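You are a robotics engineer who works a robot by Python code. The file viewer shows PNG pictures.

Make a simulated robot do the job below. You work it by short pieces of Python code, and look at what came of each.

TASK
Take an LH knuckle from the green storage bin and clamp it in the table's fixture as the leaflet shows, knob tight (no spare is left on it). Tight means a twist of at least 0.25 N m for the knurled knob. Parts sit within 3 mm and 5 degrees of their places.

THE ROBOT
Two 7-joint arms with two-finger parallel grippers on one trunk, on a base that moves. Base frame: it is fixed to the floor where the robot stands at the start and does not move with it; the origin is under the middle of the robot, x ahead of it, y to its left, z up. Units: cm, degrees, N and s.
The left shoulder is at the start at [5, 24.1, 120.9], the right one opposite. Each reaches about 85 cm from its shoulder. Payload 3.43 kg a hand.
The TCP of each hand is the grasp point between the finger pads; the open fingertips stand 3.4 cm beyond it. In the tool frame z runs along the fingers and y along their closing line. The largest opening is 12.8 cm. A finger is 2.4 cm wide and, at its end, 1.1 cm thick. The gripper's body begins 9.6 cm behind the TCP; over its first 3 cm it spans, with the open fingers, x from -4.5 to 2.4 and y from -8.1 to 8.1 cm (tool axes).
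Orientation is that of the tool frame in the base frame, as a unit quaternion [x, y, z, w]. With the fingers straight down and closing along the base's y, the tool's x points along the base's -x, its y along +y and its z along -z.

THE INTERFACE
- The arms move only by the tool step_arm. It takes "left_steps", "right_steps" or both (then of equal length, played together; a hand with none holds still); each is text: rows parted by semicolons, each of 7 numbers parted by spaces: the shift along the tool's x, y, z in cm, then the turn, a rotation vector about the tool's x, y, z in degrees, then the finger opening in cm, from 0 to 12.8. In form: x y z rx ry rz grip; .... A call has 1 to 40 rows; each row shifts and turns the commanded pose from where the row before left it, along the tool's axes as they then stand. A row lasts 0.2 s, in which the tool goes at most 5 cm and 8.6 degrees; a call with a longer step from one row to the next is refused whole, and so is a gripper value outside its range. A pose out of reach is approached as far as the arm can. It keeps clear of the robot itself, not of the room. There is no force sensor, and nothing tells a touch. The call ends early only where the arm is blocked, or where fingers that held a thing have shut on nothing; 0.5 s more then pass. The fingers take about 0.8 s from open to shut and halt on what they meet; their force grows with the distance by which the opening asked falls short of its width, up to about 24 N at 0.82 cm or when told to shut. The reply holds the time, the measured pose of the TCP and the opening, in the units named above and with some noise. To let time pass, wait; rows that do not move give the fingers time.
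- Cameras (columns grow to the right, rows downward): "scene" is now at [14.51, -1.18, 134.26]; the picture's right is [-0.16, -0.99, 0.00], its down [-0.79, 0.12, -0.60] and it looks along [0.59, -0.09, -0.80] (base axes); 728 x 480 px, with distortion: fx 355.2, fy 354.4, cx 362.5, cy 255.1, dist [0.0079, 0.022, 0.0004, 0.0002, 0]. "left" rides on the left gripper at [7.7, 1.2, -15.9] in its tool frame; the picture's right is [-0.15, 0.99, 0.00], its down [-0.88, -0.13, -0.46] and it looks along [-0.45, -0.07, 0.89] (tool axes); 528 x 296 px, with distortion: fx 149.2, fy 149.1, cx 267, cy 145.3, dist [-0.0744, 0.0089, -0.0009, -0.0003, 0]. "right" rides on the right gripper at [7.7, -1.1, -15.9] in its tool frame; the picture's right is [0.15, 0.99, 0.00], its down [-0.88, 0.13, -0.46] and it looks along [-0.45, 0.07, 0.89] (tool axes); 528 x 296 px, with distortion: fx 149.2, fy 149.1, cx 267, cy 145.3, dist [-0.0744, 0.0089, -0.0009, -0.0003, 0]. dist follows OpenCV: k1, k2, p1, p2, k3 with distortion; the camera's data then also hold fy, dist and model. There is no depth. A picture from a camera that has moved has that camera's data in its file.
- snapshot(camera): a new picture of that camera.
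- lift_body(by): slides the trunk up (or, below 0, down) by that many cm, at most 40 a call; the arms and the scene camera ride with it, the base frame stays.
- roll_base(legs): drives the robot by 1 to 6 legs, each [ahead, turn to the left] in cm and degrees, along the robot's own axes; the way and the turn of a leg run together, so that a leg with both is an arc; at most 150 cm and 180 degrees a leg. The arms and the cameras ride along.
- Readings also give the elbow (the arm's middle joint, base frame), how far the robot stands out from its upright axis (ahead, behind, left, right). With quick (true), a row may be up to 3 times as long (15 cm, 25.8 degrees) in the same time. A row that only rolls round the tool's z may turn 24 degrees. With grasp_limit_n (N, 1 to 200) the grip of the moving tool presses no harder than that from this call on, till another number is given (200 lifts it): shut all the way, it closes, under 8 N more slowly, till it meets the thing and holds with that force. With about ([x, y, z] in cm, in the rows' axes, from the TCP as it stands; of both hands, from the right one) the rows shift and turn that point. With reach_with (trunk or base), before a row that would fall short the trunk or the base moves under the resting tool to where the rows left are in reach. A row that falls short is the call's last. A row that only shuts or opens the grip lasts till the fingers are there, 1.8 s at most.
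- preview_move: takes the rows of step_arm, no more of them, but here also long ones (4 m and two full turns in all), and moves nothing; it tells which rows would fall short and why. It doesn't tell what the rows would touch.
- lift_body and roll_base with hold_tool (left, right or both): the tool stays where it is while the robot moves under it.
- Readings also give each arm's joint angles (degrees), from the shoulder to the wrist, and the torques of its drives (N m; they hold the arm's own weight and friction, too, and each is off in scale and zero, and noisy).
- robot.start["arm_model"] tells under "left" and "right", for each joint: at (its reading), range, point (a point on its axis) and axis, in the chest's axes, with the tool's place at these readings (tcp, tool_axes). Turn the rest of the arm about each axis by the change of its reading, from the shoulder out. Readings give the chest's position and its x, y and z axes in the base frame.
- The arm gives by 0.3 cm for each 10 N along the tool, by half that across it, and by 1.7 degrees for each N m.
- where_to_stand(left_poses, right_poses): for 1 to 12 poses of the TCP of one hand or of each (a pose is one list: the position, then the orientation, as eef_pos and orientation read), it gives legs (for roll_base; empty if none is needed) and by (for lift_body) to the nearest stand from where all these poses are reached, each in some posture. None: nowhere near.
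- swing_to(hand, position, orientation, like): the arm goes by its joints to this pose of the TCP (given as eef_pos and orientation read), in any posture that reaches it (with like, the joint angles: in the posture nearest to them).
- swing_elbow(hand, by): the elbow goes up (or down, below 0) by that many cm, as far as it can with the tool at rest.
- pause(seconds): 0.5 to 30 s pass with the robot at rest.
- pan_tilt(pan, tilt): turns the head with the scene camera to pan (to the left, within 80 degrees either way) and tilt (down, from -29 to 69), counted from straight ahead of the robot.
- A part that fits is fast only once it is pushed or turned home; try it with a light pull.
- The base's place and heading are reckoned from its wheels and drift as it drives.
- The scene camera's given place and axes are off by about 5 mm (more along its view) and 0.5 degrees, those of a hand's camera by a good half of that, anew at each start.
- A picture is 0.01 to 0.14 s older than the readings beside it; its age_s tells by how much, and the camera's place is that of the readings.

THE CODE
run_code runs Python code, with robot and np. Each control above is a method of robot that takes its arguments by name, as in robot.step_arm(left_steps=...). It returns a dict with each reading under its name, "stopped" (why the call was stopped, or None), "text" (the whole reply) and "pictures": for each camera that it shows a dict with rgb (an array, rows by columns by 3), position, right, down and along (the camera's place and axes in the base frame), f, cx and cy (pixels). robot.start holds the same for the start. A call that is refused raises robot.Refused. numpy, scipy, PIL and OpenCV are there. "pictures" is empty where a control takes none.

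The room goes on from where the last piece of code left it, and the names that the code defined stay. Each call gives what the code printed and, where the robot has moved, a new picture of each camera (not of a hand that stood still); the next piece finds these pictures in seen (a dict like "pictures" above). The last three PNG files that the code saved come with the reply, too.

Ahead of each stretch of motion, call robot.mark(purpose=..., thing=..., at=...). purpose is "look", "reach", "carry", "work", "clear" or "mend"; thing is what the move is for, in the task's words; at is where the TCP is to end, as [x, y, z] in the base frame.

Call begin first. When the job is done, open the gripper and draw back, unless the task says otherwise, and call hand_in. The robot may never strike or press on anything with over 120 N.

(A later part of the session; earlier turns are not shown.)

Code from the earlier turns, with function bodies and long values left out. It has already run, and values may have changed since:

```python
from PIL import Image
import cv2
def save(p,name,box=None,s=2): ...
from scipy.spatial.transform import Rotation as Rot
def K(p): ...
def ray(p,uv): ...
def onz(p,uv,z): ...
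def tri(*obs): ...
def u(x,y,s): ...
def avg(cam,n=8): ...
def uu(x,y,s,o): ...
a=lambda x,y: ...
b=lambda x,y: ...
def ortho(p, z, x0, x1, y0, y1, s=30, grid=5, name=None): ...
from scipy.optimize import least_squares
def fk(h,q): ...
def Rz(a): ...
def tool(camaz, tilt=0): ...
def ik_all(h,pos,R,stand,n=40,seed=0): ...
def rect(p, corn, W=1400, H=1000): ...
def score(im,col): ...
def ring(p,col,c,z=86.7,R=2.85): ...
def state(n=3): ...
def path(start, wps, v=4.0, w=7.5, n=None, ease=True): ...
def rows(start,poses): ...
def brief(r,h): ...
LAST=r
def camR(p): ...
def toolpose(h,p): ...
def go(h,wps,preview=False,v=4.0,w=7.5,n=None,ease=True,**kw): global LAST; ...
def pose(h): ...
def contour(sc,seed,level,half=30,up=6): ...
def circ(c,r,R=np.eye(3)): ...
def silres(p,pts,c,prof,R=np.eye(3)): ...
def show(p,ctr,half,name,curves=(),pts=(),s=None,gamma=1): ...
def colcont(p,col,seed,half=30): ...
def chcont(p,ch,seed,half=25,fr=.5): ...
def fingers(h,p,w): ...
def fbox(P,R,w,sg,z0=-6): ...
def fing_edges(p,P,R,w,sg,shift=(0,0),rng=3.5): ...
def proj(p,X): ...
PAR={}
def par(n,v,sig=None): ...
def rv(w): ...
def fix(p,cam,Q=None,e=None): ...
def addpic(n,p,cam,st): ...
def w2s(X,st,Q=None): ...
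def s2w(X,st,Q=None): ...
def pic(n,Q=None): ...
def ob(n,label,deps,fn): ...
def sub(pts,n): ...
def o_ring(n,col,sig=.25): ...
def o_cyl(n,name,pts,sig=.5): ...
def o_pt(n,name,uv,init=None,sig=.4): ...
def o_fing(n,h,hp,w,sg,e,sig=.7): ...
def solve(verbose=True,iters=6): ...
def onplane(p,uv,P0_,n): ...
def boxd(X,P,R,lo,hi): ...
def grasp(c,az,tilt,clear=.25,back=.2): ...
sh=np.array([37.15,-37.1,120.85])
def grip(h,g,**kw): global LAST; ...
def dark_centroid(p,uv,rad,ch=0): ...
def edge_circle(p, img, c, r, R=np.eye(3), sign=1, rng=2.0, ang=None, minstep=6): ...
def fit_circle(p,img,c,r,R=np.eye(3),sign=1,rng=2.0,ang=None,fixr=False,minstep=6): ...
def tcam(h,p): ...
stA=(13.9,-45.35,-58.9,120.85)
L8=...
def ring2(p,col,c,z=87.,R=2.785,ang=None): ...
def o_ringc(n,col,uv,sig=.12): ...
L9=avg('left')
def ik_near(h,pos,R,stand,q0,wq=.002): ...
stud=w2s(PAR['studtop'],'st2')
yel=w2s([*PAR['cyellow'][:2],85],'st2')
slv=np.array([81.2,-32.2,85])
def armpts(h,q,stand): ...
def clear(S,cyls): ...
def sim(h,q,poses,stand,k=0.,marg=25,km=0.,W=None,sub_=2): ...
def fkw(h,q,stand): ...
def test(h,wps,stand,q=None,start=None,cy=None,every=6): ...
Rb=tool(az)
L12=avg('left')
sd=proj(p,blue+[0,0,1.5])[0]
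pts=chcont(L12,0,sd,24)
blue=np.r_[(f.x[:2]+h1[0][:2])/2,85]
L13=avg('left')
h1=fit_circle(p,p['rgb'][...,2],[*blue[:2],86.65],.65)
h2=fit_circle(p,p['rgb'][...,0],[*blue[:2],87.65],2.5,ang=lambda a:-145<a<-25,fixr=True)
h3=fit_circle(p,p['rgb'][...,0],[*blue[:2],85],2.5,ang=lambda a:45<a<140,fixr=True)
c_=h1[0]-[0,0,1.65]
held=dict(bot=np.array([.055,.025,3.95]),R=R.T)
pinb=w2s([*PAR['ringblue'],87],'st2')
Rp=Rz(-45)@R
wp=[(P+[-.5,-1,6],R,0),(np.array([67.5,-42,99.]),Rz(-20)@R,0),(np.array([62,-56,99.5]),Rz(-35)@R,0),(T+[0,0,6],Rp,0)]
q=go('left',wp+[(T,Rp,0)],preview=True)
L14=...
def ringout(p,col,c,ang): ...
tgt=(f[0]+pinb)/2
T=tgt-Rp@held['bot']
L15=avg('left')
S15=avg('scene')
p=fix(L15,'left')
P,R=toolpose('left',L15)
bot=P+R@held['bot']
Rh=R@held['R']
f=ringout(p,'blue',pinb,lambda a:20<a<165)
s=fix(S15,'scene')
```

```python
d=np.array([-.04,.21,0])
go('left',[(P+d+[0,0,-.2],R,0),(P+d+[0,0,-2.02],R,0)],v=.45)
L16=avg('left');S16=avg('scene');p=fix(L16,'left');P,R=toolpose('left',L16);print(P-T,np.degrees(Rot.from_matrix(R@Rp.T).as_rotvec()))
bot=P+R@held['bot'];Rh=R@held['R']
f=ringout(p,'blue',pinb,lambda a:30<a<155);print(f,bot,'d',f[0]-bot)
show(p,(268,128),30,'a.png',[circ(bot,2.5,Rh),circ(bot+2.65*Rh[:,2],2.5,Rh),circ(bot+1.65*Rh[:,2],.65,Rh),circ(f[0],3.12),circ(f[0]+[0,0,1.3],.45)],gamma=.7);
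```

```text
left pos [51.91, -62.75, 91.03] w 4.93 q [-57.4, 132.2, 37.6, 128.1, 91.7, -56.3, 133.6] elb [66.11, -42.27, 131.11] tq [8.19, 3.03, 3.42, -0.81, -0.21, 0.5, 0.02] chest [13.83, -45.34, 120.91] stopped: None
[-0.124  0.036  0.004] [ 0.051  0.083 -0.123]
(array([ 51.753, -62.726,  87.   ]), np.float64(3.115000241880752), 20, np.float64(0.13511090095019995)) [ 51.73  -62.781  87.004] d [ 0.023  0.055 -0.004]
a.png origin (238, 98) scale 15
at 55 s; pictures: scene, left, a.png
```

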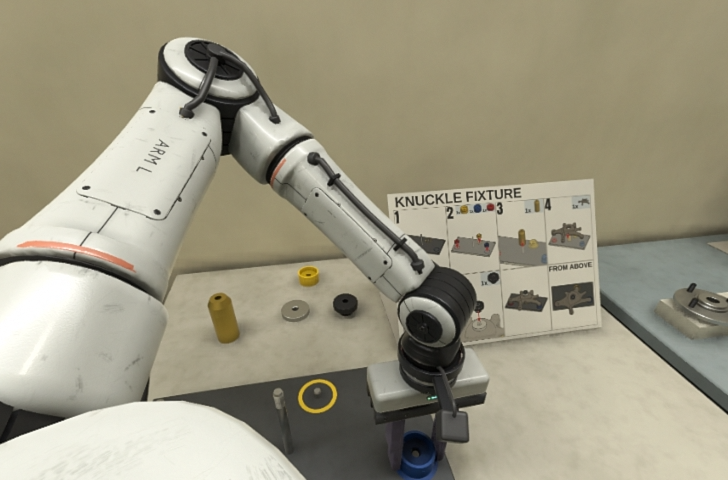

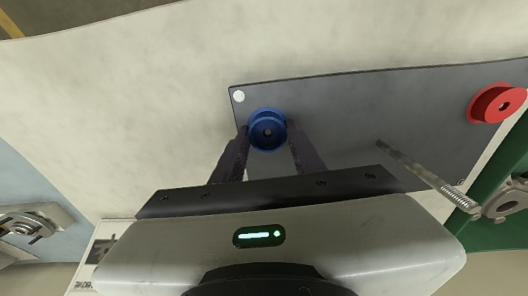

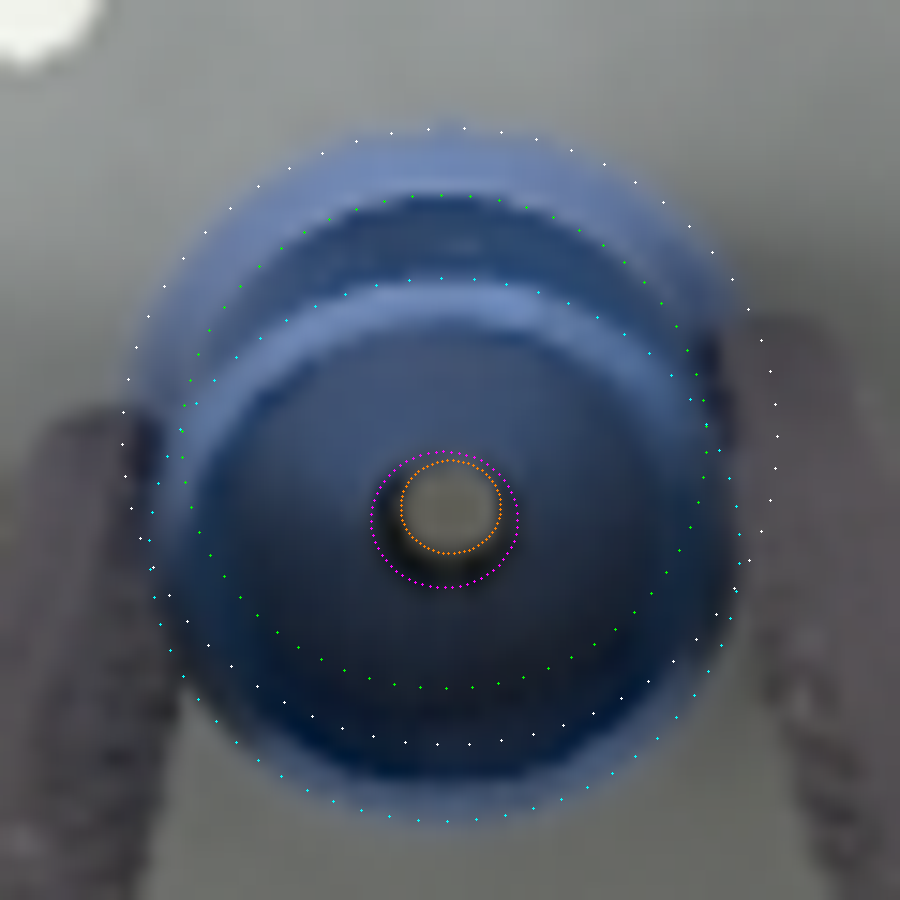

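```python
def grasp2(c,az,tilt,clear=.4,x0=0.,hmid=1.5):
    # part axis passes tool x=x0 at height hmid above the part's base; lowest finger corner 'clear' above the base
    R=tool(az,tilt);t=np.radians(tilt)
    zt_=3.4+(1.2*abs(np.sin(t))+x0*np.sin(t)+clear-hmid)/np.cos(t)
    return np.array(c,float)+[0,0,hmid]-R@np.array([x0,0,zt_]),R
G,Ry=grasp2(yel,175,-14,.4);print(G,np.linalg.norm(G-23.6*Ry[:,2]-sh),(G+Ry@np.array([1.2,0,3.4]))[2])
wp=[(P+[.3,.2,5],R,7.5),(np.array([64,-56,102.]),tool(180,-3),7.5),(np.array([80,-48,102.]),tool(177,-10),7.5),(G-5.5*Ry[:,2],Ry,7.5)]
test('left',wp+[(G,Ry,7.5)],stA)
q=go('left',wp+[(G,Ry,7.5)],preview=True)
if 'every row' in q['text']:
    robot.mark(purpose="work",thing="press the blue support home",at=(P+[0,0,-.15]).round(1).tolist())
    go('left',[(P+[0,0,-.15],R,0)],v=.6)
    robot.mark(purpose="clear",thing="blue support",at=wp[0][0].round(1).tolist())
    grip('left',7.5)
    robot.mark(purpose="reach",thing="yellow support (leaflet step 2)",at=G.round(1).tolist())
    go('left',wp)
    L17=avg('left');S17=avg('scene');p=fix(L17,'left');print(pose('left')[0]-wp[-1][0])
    sd=proj(p,yel+[0,0,1.5])[0];pts=chcont(L17,2,sd,28)
    f=least_squares(lambda v:silres(p,pts,[v[0],v[1],85],[(v[2],0),(v[2],v[3])]),[*yel[:2],2.4,2.6],loss='soft_l1',f_scale=.2);print(f.x,np.std(f.fun),yel)
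    h1=fit_circle(p,p['rgb'][...,0],[*f.x[:2],86.65],.65);print(h1)
    show(p,sd,40,'a.png',[circ(yel,2.35),circ(yel+[0,0,2.6],2.35),circ(yel+[0,0,1.65],.65)]+fingers('left',L17,7.5),pts)
```

```text
[ 96.973 -47.915  88.989] 55.833184308504705 85.39999999999999
    5 [-26. 106.  29. 125. 100. -84. 101.] [ 65. -27. 128.] 0.0
    11 [-21.  86.  31.  96.  78. -95.  58.] [ 64. -22. 119.] 0.0
    17 [-65. 114.  24.  56. 118. -50.  33.] [ 68. -34. 125.] 0.0
   clear [10.1 13.2 14.2 23.2] err 0.0
18 rows
every row is in reach
left pos [51.91, -62.75, 91.03] w 4.93 q [-57.5, 132.2, 37.6, 128.1, 91.7, -56.3, 133.6] elb [66.11, -42.27, 131.11] tq [7.47, 3.16, 2.94, -0.86, -0.24, 0.78, -0.01] chest [13.83, -45.33, 120.9] stopped: None
left pos [51.8, -62.72, 90.68] w 7.54 q [-57.9, 132.4, 37.5, 128.0, 91.2, -55.9, 133.9] elb [65.82, -42.37, 131.21] tq [10.44, 2.13, 3.57, -0.13, -0.15, 0.06, 0.08] chest [13.85, -45.35, 120.88] stopped: None
left pos [95.88, -47.93, 94.15] w 7.54 q [-53.2, 108.5, 26.8, 62.3, 105.2, -60.2, 38.1] elb [67.17, -30.51, 125.75] tq [9.34, 8.73, 3.65, -2.03, -0.29, 0.33, 0.09] chest [13.88, -45.42, 120.78] stopped: None
[ 0.228 -0.167 -0.317]
[ 97.697 -47.962   2.491   2.263] 0.33728753846558257 [ 97.591 -47.969  85.   ]
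(array([ 97.637, -47.995,  86.65 ]), np.float64(0.6335103956812099), 60, np.float64(0.1265572360436941))
a.png origin (228, 79) scale 11
at 60 s; pictures: scene, left, a.png
```

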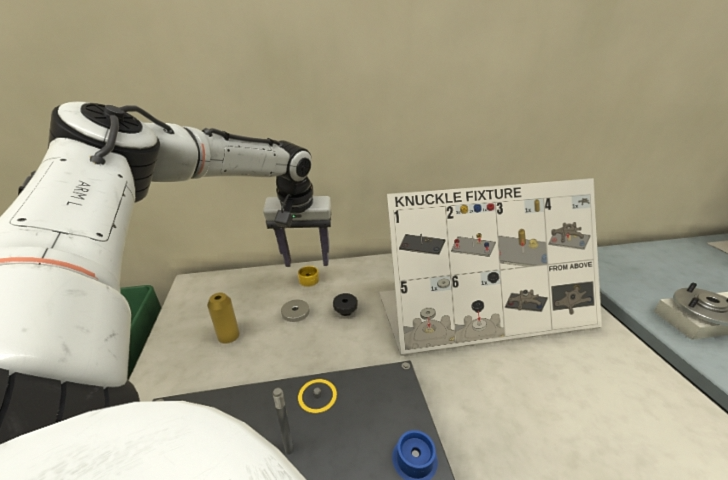

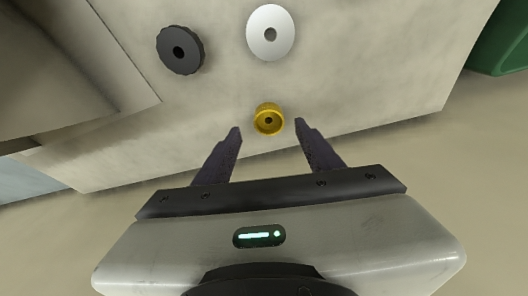

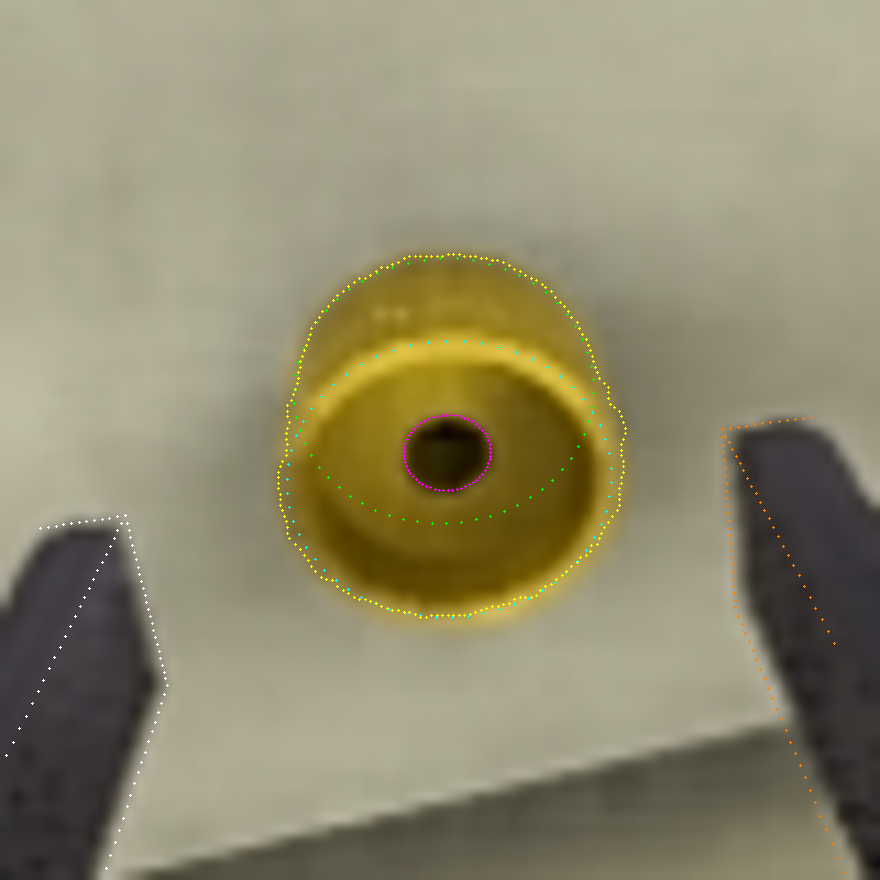

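```python
yel=np.array([97.62,-47.99,85]);G,Ry=grasp2(yel,175,-14,.45)
go('left',[(G,Ry,7.5)],v=2.5)
grip('left',0)
L18=avg('left');p=fix(L18,'left');P,R=toolpose('left',L18);print(P-G)
ry=LAST['left_width']/2+.04
h1=fit_circle(p,p['rgb'][...,0],[*yel[:2],86.65],.65);print(h1,R.T@(h1[0]-[0,0,1.65]-P))
h2=fit_circle(p,p['rgb'][...,2],[*yel[:2],87.65],ry,ang=lambda a:-145<a<-25,fixr=True);print(h2,R.T@(h2[0]-[0,0,2.65]-P))
h3=fit_circle(p,p['rgb'][...,2],[*yel[:2],85],ry,ang=lambda a:45<a<140,fixr=True);print(h3,R.T@(h3[0]-P))
c_=h1[0]-[0,0,1.65]
show(p,proj(p,h1[0])[0],30,'a.png',[circ(c_,ry),circ(c_+[0,0,2.65],ry),circ(h1[0],.65)]);
```

```text
left pos [97.05, -47.84, 89.03] w 7.54 q [-65.1, 114.0, 23.2, 55.8, 117.5, -50.0, 33.4] elb [67.75, -33.79, 125.03] tq [10.38, 5.77, 2.86, -2.85, -0.3, 0.36, 0.09] chest [13.89, -45.38, 120.96] stopped: None
left pos [97.05, -47.83, 89.05] w 4.76 q [-65.0, 114.0, 23.2, 55.9, 117.4, -49.9, 33.5] elb [68.03, -33.64, 124.67] tq [9.7, 6.75, 2.98, -3.2, -0.24, 0.24, 0.04] chest [13.89, -45.38, 120.96] stopped: None
[-0.089  0.053 -0.055]
(array([ 97.64 , -47.913,  86.65 ]), np.float64(0.6437684894942627), 60, np.float64(0.1298812840095236)) [0.266 0.013 4.044]
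(array([ 97.385, -47.705,  87.65 ]), np.float64(2.4200030784452866), 22, np.float64(0.42853879176011306)) [0.53  0.198 3.977]
(array([ 97.566, -47.901,  85.   ]), np.float64(2.419999833812035), 17, np.float64(0.09645275765409174)) [0.339 0.019 4.025]
a.png origin (237, 103) scale 15
at 63 s; pictures: scene, left, a.png
```

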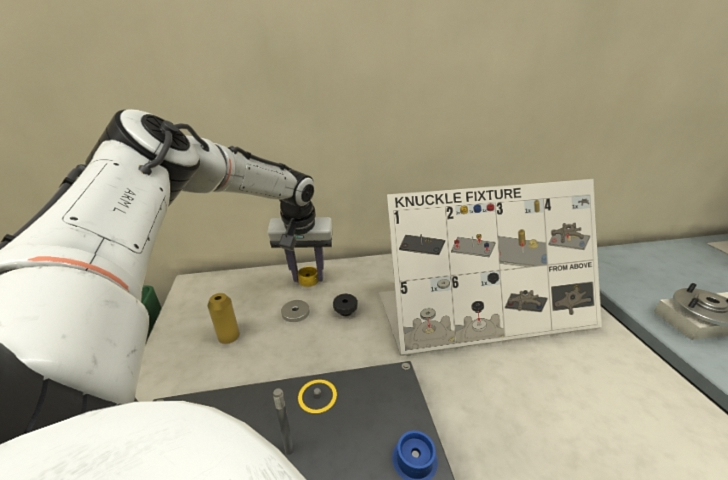

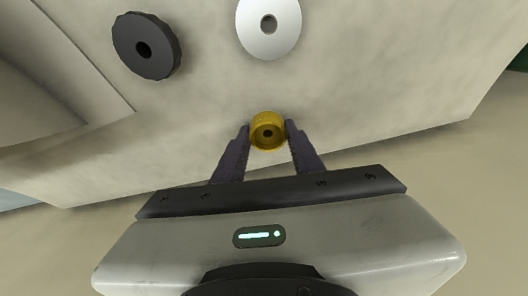

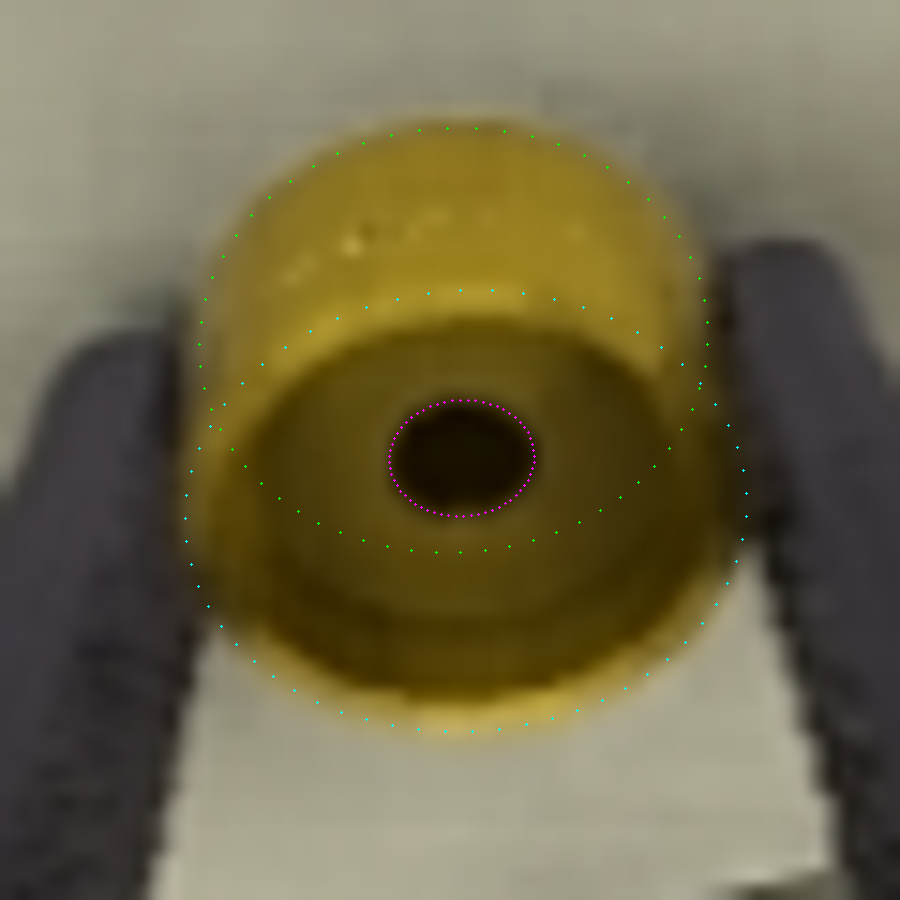

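```python
held=dict(bot=np.array([.30,.016,4.035]),R=R.T)
piny=w2s([*PAR['ringyellow'],87],'st2');Rp=Rz(25)@R;T=piny-Rp@held['bot']
sp=np.vstack([circ([*stud[:2],z],.65) for z in np.arange(88,99.8,.5)]+[circ([*stud[:2],99.8],.65)])
print('rail',boxd(sp,T,Rp,[-4.5,-6.5,-12.6],[2.4,6.5,-9.6]),'cam',boxd(sp,T,Rp,[4,-2,-20],[10.5,4,-14.5]),'fing',boxd(sp,T,Rp,[-1.4,-6,-10],[1.4,6,3.4]))
wp=[(P+[-2,0,6],R,0),(np.array([80,-48.5,98.5]),Rz(12)@R,0),(T+[0,0,4.5],Rp,0)]
test('left',wp+[(T,Rp,0)],stA)
q=go('left',wp+[(T,Rp,0)],preview=True)
if 'every row' in q['text']:
    robot.mark(purpose="carry",thing="yellow support onto the yellow pin",at=T.round(1).tolist())
    go('left',wp)
    L19=avg('left');S19=avg('scene');p=fix(L19,'left');P,R=toolpose('left',L19);print(P-T)
    bot=P+R@held['bot'];Rh=R@held['R']
    f=ringout(p,'yellow',piny,lambda a:a>5 or a<-170);print(f,piny,bot,f[0]-bot)
    show(p,(268,122),35,'a.png',[circ(bot,ry,Rh),circ(bot+2.65*Rh[:,2],ry,Rh),circ(bot+1.65*Rh[:,2],.65,Rh),circ(piny,3.12),circ(piny+[0,0,1.3],.45)],gamma=.7)
    s=fix(S19,'scene');show(s,(317,382),35,'b.png',[circ(bot,ry,Rh),circ(bot+2.65*Rh[:,2],ry,Rh),circ(bot+1.65*Rh[:,2],.65,Rh),circ(piny,3.12),circ(piny+[0,0,1.3],.45)],gamma=.7)
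```

```text
rail 0.3241844538283915 cam 4.984830044214867 fing 1.418262224527284
    5 [ -4. 111. -14. 100.  93. -65.  74.] [ 63. -24. 131.] 0.0
    11 [-13. 110.  -3. 139.  79. -74. 133.] [ 64. -26. 130.] 0.0
    13 [-26. 108.   2. 137.  72. -72. 136.] [ 65. -27. 128.] 0.0
   clear [11.3  3.  14.4 21.7] err 0.0
14 rows
every row is in reach
left pos [63.03, -49.81, 95.73] w 4.76 q [-6.7, 104.3, -4.8, 138.7, 79.7, -80.8, 130.1] elb [64.26, -24.02, 128.04] tq [5.67, 8.98, 3.63, -0.57, -0.25, -0.11, 0.01] chest [13.86, -45.26, 120.89] stopped: None
[-0.076  0.117  4.772]
(array([ 63.399, -49.555,  87.   ]), np.float64(3.1150039709830635), 29, np.float64(0.06609494194824543)) [ 63.551 -49.644  87.   ] [ 63.47  -49.532  91.771] [-0.071 -0.023 -4.771]
a.png origin (233, 87) scale 12
b.png origin (282, 347) scale 12
at 66 s; pictures: scene, left, a.png, b.png
```

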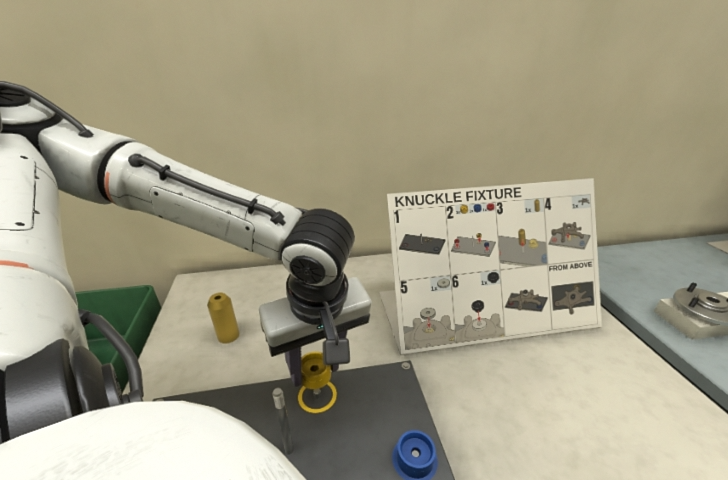

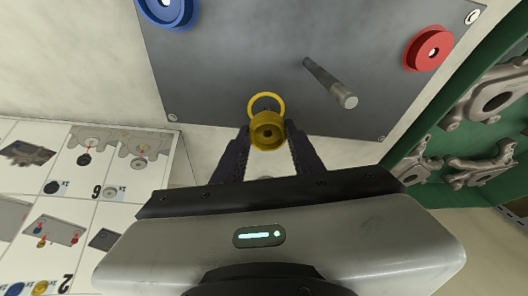

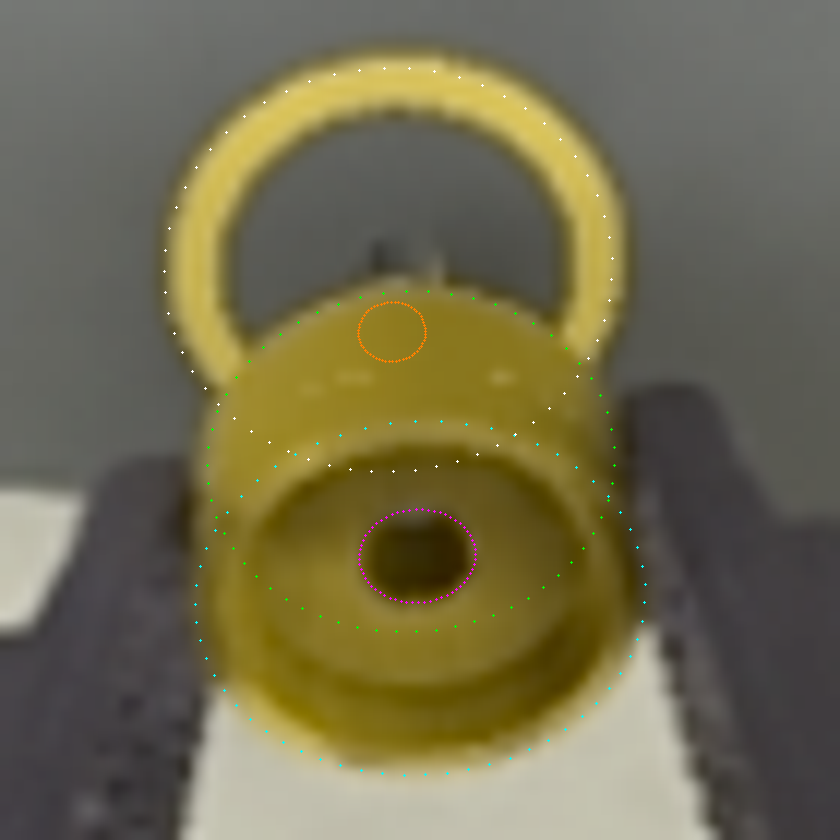

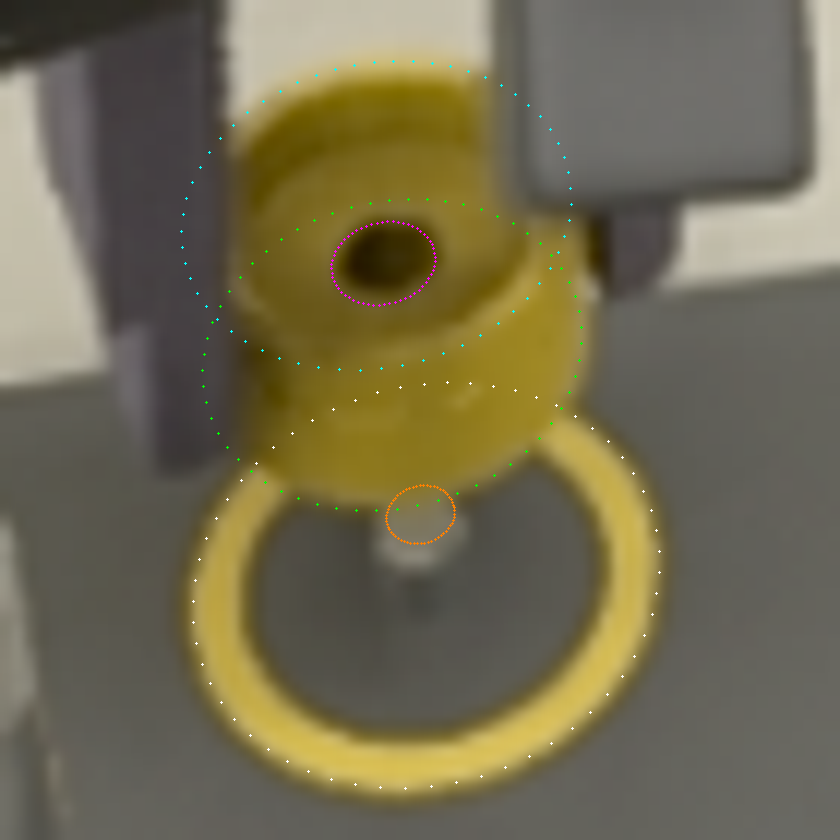

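```python
piny2=np.array([63.45,-49.585,87])
for da in(-35,-25,-22,-15,20,35):
    Rq=Rz(da)@Rp;Tq=piny2-Rq@held['bot'];print(da,'rail %.1f'%boxd(sp,Tq,Rq,[-4.5,-6.5,-12.6],[2.4,6.5,-9.6]),'cam %.1f'%boxd(sp,Tq,Rq,[4,-2,-20],[10.5,4,-14.5]),'fing %.1f'%boxd(sp,Tq,Rq,[-1.4,-6,-10],[1.4,6,3.4]))
Rp=Rz(-22)@Rp;T=piny2-Rp@held['bot']
q=go('left',[(T+[0,0,1.8],Rp,0),(T,Rp,0)],v=2,preview=True)
if 'every row' in q['text']:
    go('left',[(T+[0,0,1.8],Rp,0)],v=2)
    L20=avg('left');S20=avg('scene');p=fix(L20,'left');P,R=toolpose('left',L20);print(P-T,np.degrees(Rot.from_matrix(R@Rp.T).as_rotvec()))
    bot=P+R@held['bot'];Rh=R@held['R']
    f=ringout(p,'yellow',piny2,lambda a:20<a<165);print(f,bot,f[0]-bot);print(ring2(p,'yellow',piny2,ang=lambda a:35<a<150))
    show(p,(268,126),30,'a.png',[circ(bot,ry,Rh),circ(bot+2.65*Rh[:,2],ry,Rh),circ(bot+1.65*Rh[:,2],.65,Rh),circ(f[0],3.12),circ(f[0]+[0,0,1.1],.45)],gamma=.7)
    s=fix(S20,'scene');show(s,(317,388),30,'b.png',[circ(bot,ry,Rh),circ(bot+2.65*Rh[:,2],ry,Rh),circ(bot+1.65*Rh[:,2],.65,Rh),circ(piny,3.12),circ(piny+[0,0,1.1],.45)],gamma=.7)
```

```text
-35 rail 2.7 cam 3.8 fing 3.8
-25 rail 2.3 cam 3.9 fing 3.3
-22 rail 2.1 cam 3.9 fing 3.2
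-15 rail 1.7 cam 4.1 fing 2.7
20 rail 1.2 cam 7.0 fing 1.7
35 rail 2.1 cam 8.8 fing 2.3
6 rows
every row is in reach
left pos [62.85, -49.62, 92.8] w 4.76 q [-1.0, 107.1, -20.1, 141.2, 70.1, -68.5, 112.6] elb [63.67, -23.34, 129.47] tq [4.81, 10.2, 3.33, 0.01, -0.32, -0.02, 0.07] chest [13.86, -45.25, 120.89] stopped: None
[ 0.129 -0.023  1.891] [-0.076  0.159  0.301]
(array([ 63.629, -49.554,  87.   ]), np.float64(3.1149991160657104), 24, np.float64(0.06832655546893972)) [ 63.568 -49.609  88.889] [ 0.061  0.056 -1.889]
(array([ 63.627, -49.551,  87.   ]), np.float64(2.802640393009342), np.int64(21), np.float64(0.007629505880359026))
a.png origin (238, 96) scale 15
b.png origin (287, 358) scale 15
at 67 s; pictures: scene, left, a.png, b.png
```

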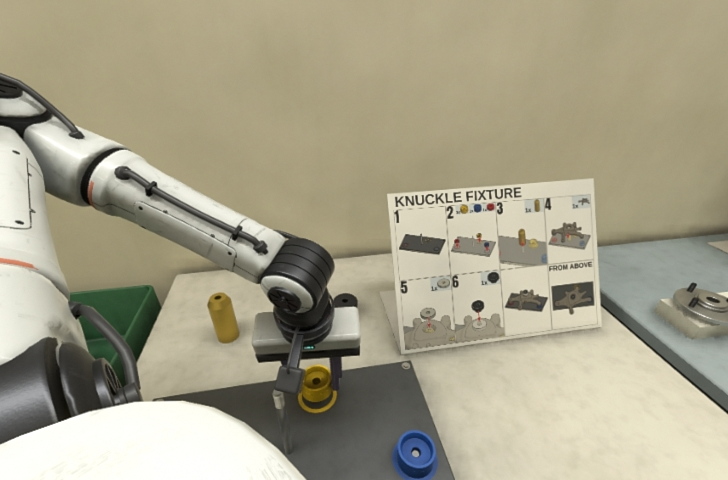

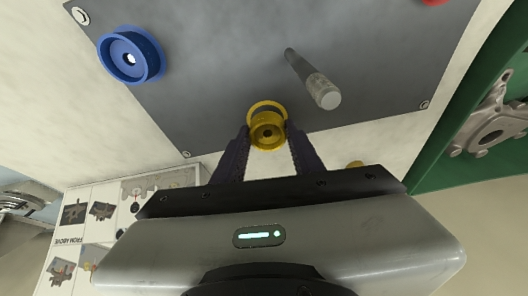

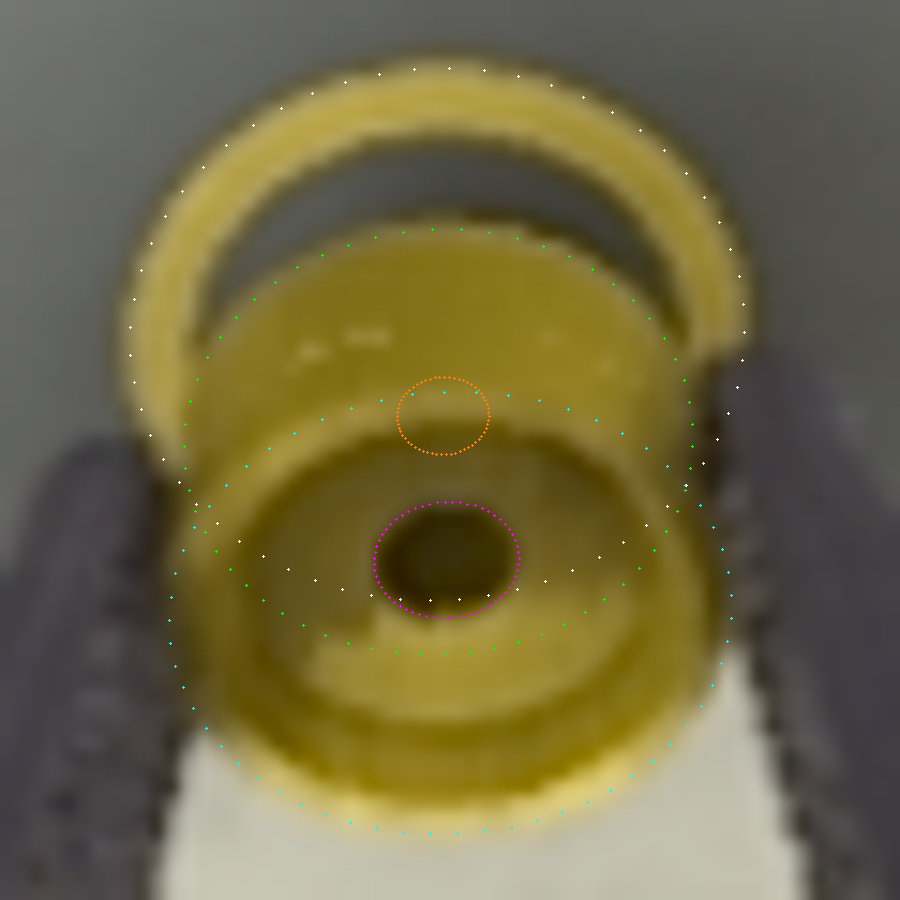

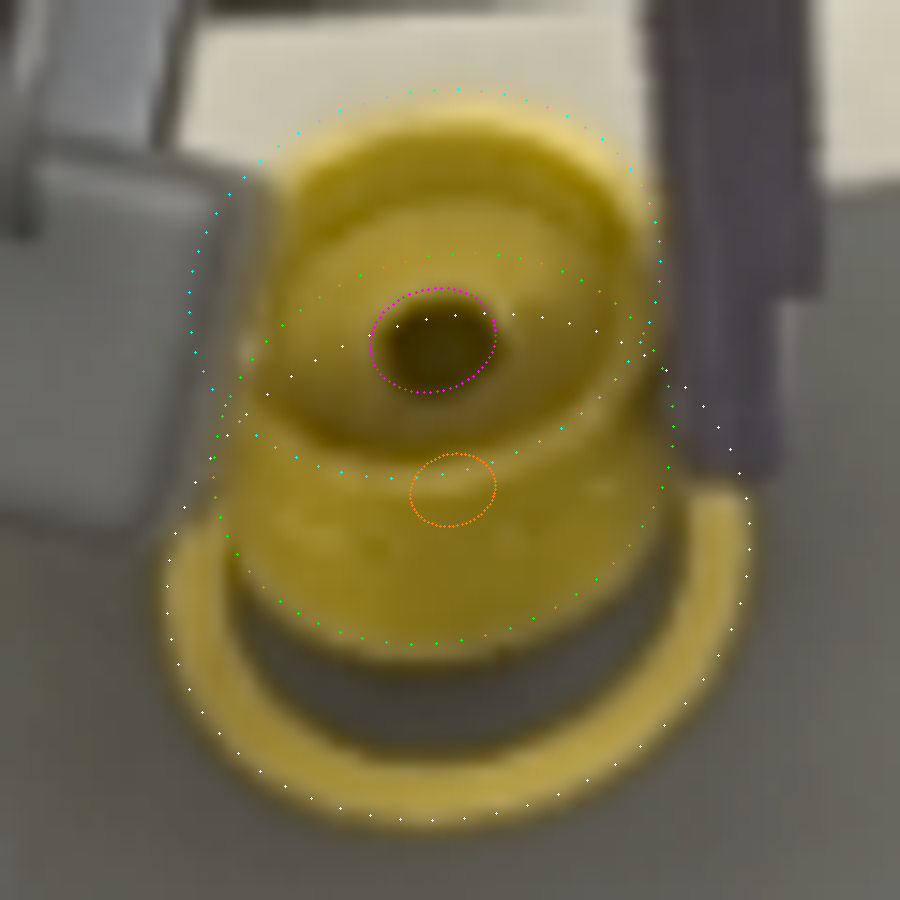

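```python
d=np.array([.08,.06,0])
go('left',[(P+d+[0,0,-.35],R,0),(P+d+[0,0,-1.95],R,0)],v=.5)
L21=avg('left');S21=avg('scene');p=fix(L21,'left');P,R=toolpose('left',L21);print(P-T,np.degrees(Rot.from_matrix(R@Rp.T).as_rotvec()))
bot=P+R@held['bot'];Rh=R@held['R']
f=ringout(p,'yellow',piny,lambda a:30<a<155);print(f,bot,'d',f[0]-bot)
show(p,(268,128),30,'a.png',[circ(bot,ry,Rh),circ(bot+2.65*Rh[:,2],ry,Rh),circ(bot+1.65*Rh[:,2],.65,Rh),circ(f[0],3.12),circ(f[0]+[0,0,1.1],.45)],gamma=.7)
s=fix(S21,'scene');show(s,(317,388),30,'b.png',[circ(piny,ry),circ(piny+[0,0,2.55],ry),circ(piny+[0,0,1.6],.65),circ(piny,3.12),circ(piny+[0,0,1.1],.45)],gamma=.7);
```

```text
left pos [62.92, -49.53, 90.89] w 4.76 q [-3.9, 103.7, -20.4, 140.2, 65.7, -69.1, 113.4] elb [64.38, -23.34, 127.56] tq [2.82, 7.85, 2.94, 0.37, -0.16, 0.37, 0.05] chest [13.82, -45.24, 120.9] stopped: None
[ 0.164 -0.054 -0.039] [-0.019  0.147  0.377]
(array([ 63.551, -49.669,  87.   ]), np.float64(3.11499755265133), 20, np.float64(0.08403835146776432)) [ 63.603 -49.636  86.96 ] d [-0.052 -0.033  0.04 ]
a.png origin (238, 98) scale 15
b.png origin (287, 358) scale 15
at 69 s; pictures: scene, left, a.png, b.png
```

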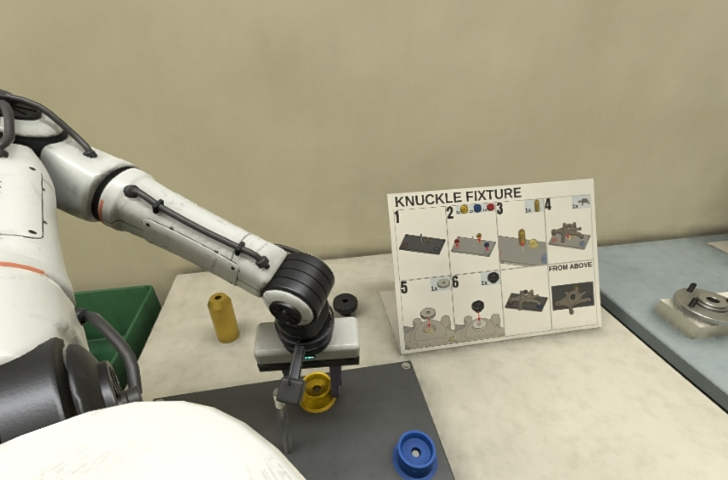

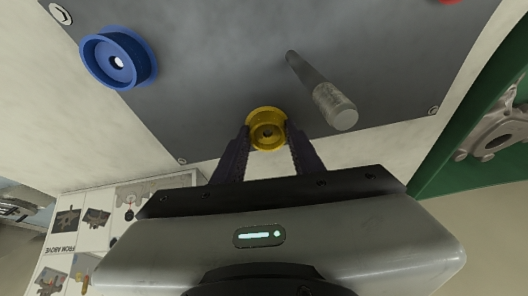

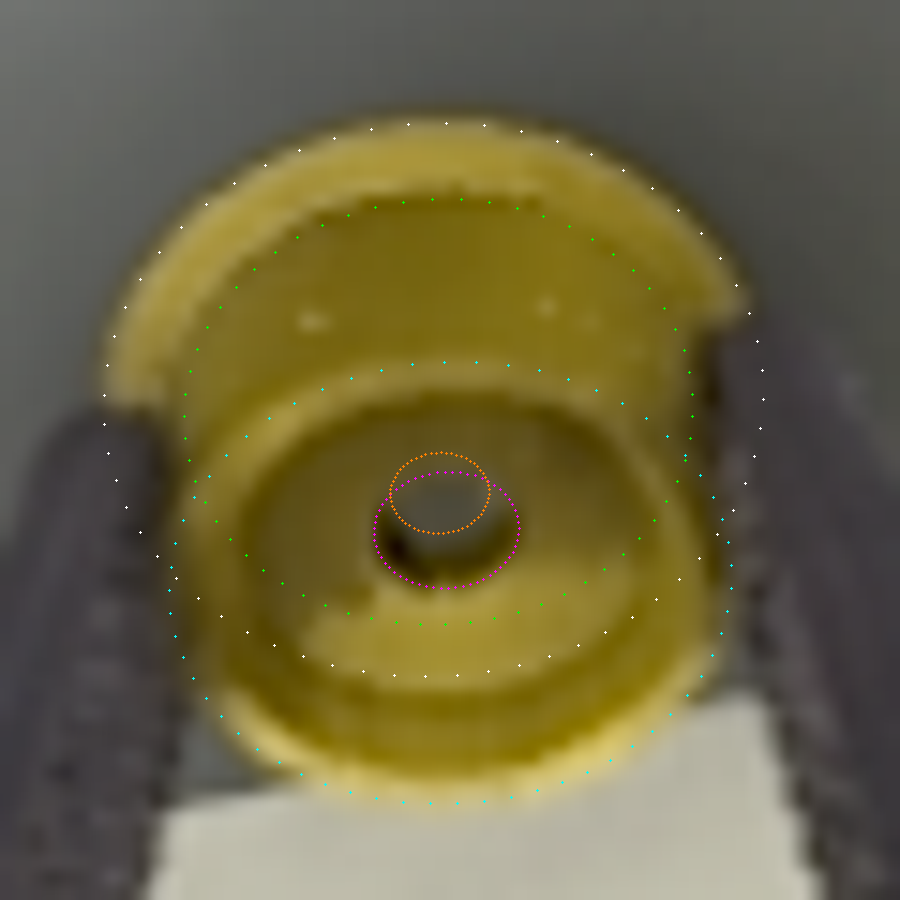

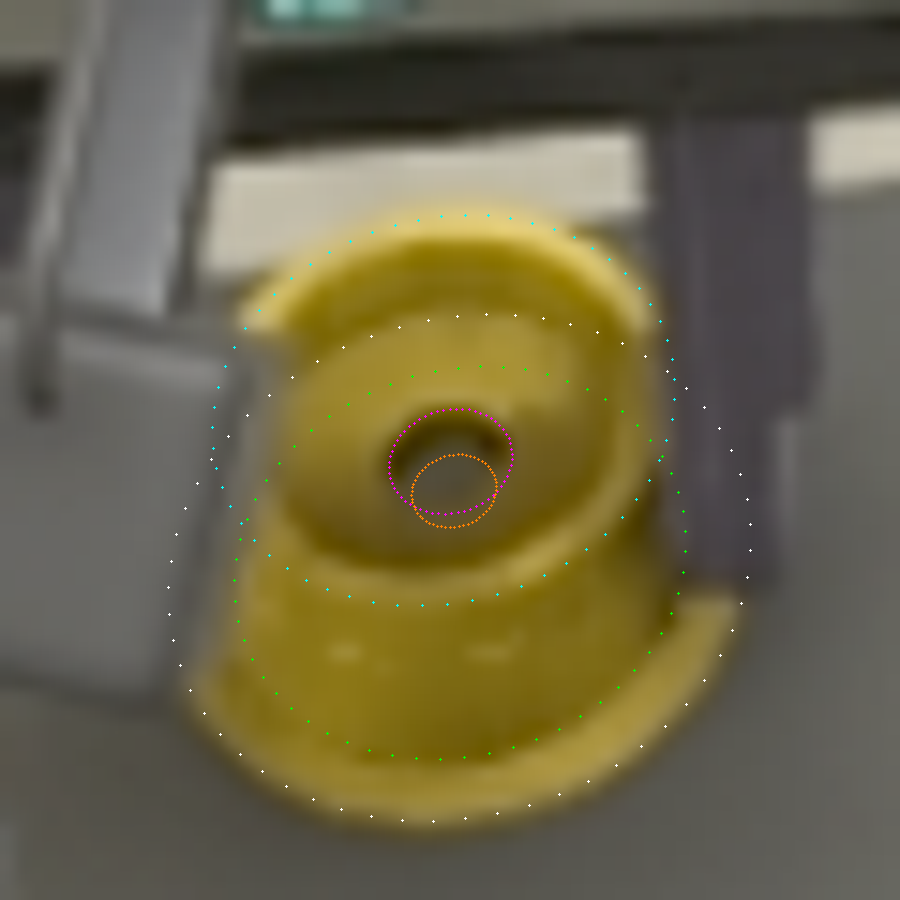

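```python
ims=[]
for n,pp in (('L14',L14),('L15',L15),('L19',L19),('L20',L20),('L21',L21),('L9',L9),('S17',S17),('L8',L8)):
    q=fix(pp,'left' if n[0]=='L' else 'scene');im=show(q,proj(q,stud)[0],22,None,[circ(stud,.6),circ(stud-[0,0,2.5],.6)],s=8);cv2.putText(im,n,(5,20),0,.6,(255,255,255),2);ims.append(im)
Image.fromarray(np.vstack([np.hstack(ims[i:i+4]) for i in range(0,len(ims),4)])).save('a.png')
def goldc(p,sd,half):
    f=p['rgb'].astype(float);sc=(f[...,0]-f[...,2])/(f[...,0]+f[...,2]+1)*255;return contour(sc,sd,72,half)
ims=[]
for n,pp,half in (('L12',L12,45),('L13',L13,55),('L8',L8,45),('S17',S17,35)):
    q=fix(pp,'left' if n[0]=='L' else 'scene');sd=proj(q,slv+[0,0,5.5])[0];pts=goldc(pp,sd,half)
    f=least_squares(lambda v:np.r_[silres(q,pts,[v[0],v[1],85],[(v[2],0),(v[2],v[3]),(v[4],v[5])]),(v[4]-1.5),(v[5]-v[3]-1.7)],[*slv[:2],2.4,8,1.5,9.7],loss='soft_l1',f_scale=.2);v=f.x;print(n,v,np.std(f.fun))
    c_=np.r_[v[:2],85];ims.append(cv2.resize(show(q,sd,half,None,[circ(c_,v[2]),circ(c_+[0,0,v[3]],v[2]),circ(c_+[0,0,v[5]],v[4]),circ(c_+[0,0,v[5]],.7)],s=7),(660,660)))
Image.fromarray(np.vstack([np.hstack(ims[i:i+2]) for i in range(0,len(ims),2)])).save('b.png')
```

```text
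L12 [ 80.952 -32.194   1.95    8.797   1.45    9.878] 0.28295289436935656
L13 [ 80.828 -32.206   2.007   8.777   1.46    9.916] 0.20970653088153887
L8 [ 81.119 -32.015   1.985   8.748   1.423   9.843] 0.12643860526530631
S17 [ 80.97  -32.051   1.996   8.662   1.425   9.843] 0.08395511978462743
at 69 s; pictures: a.png, b.png
```

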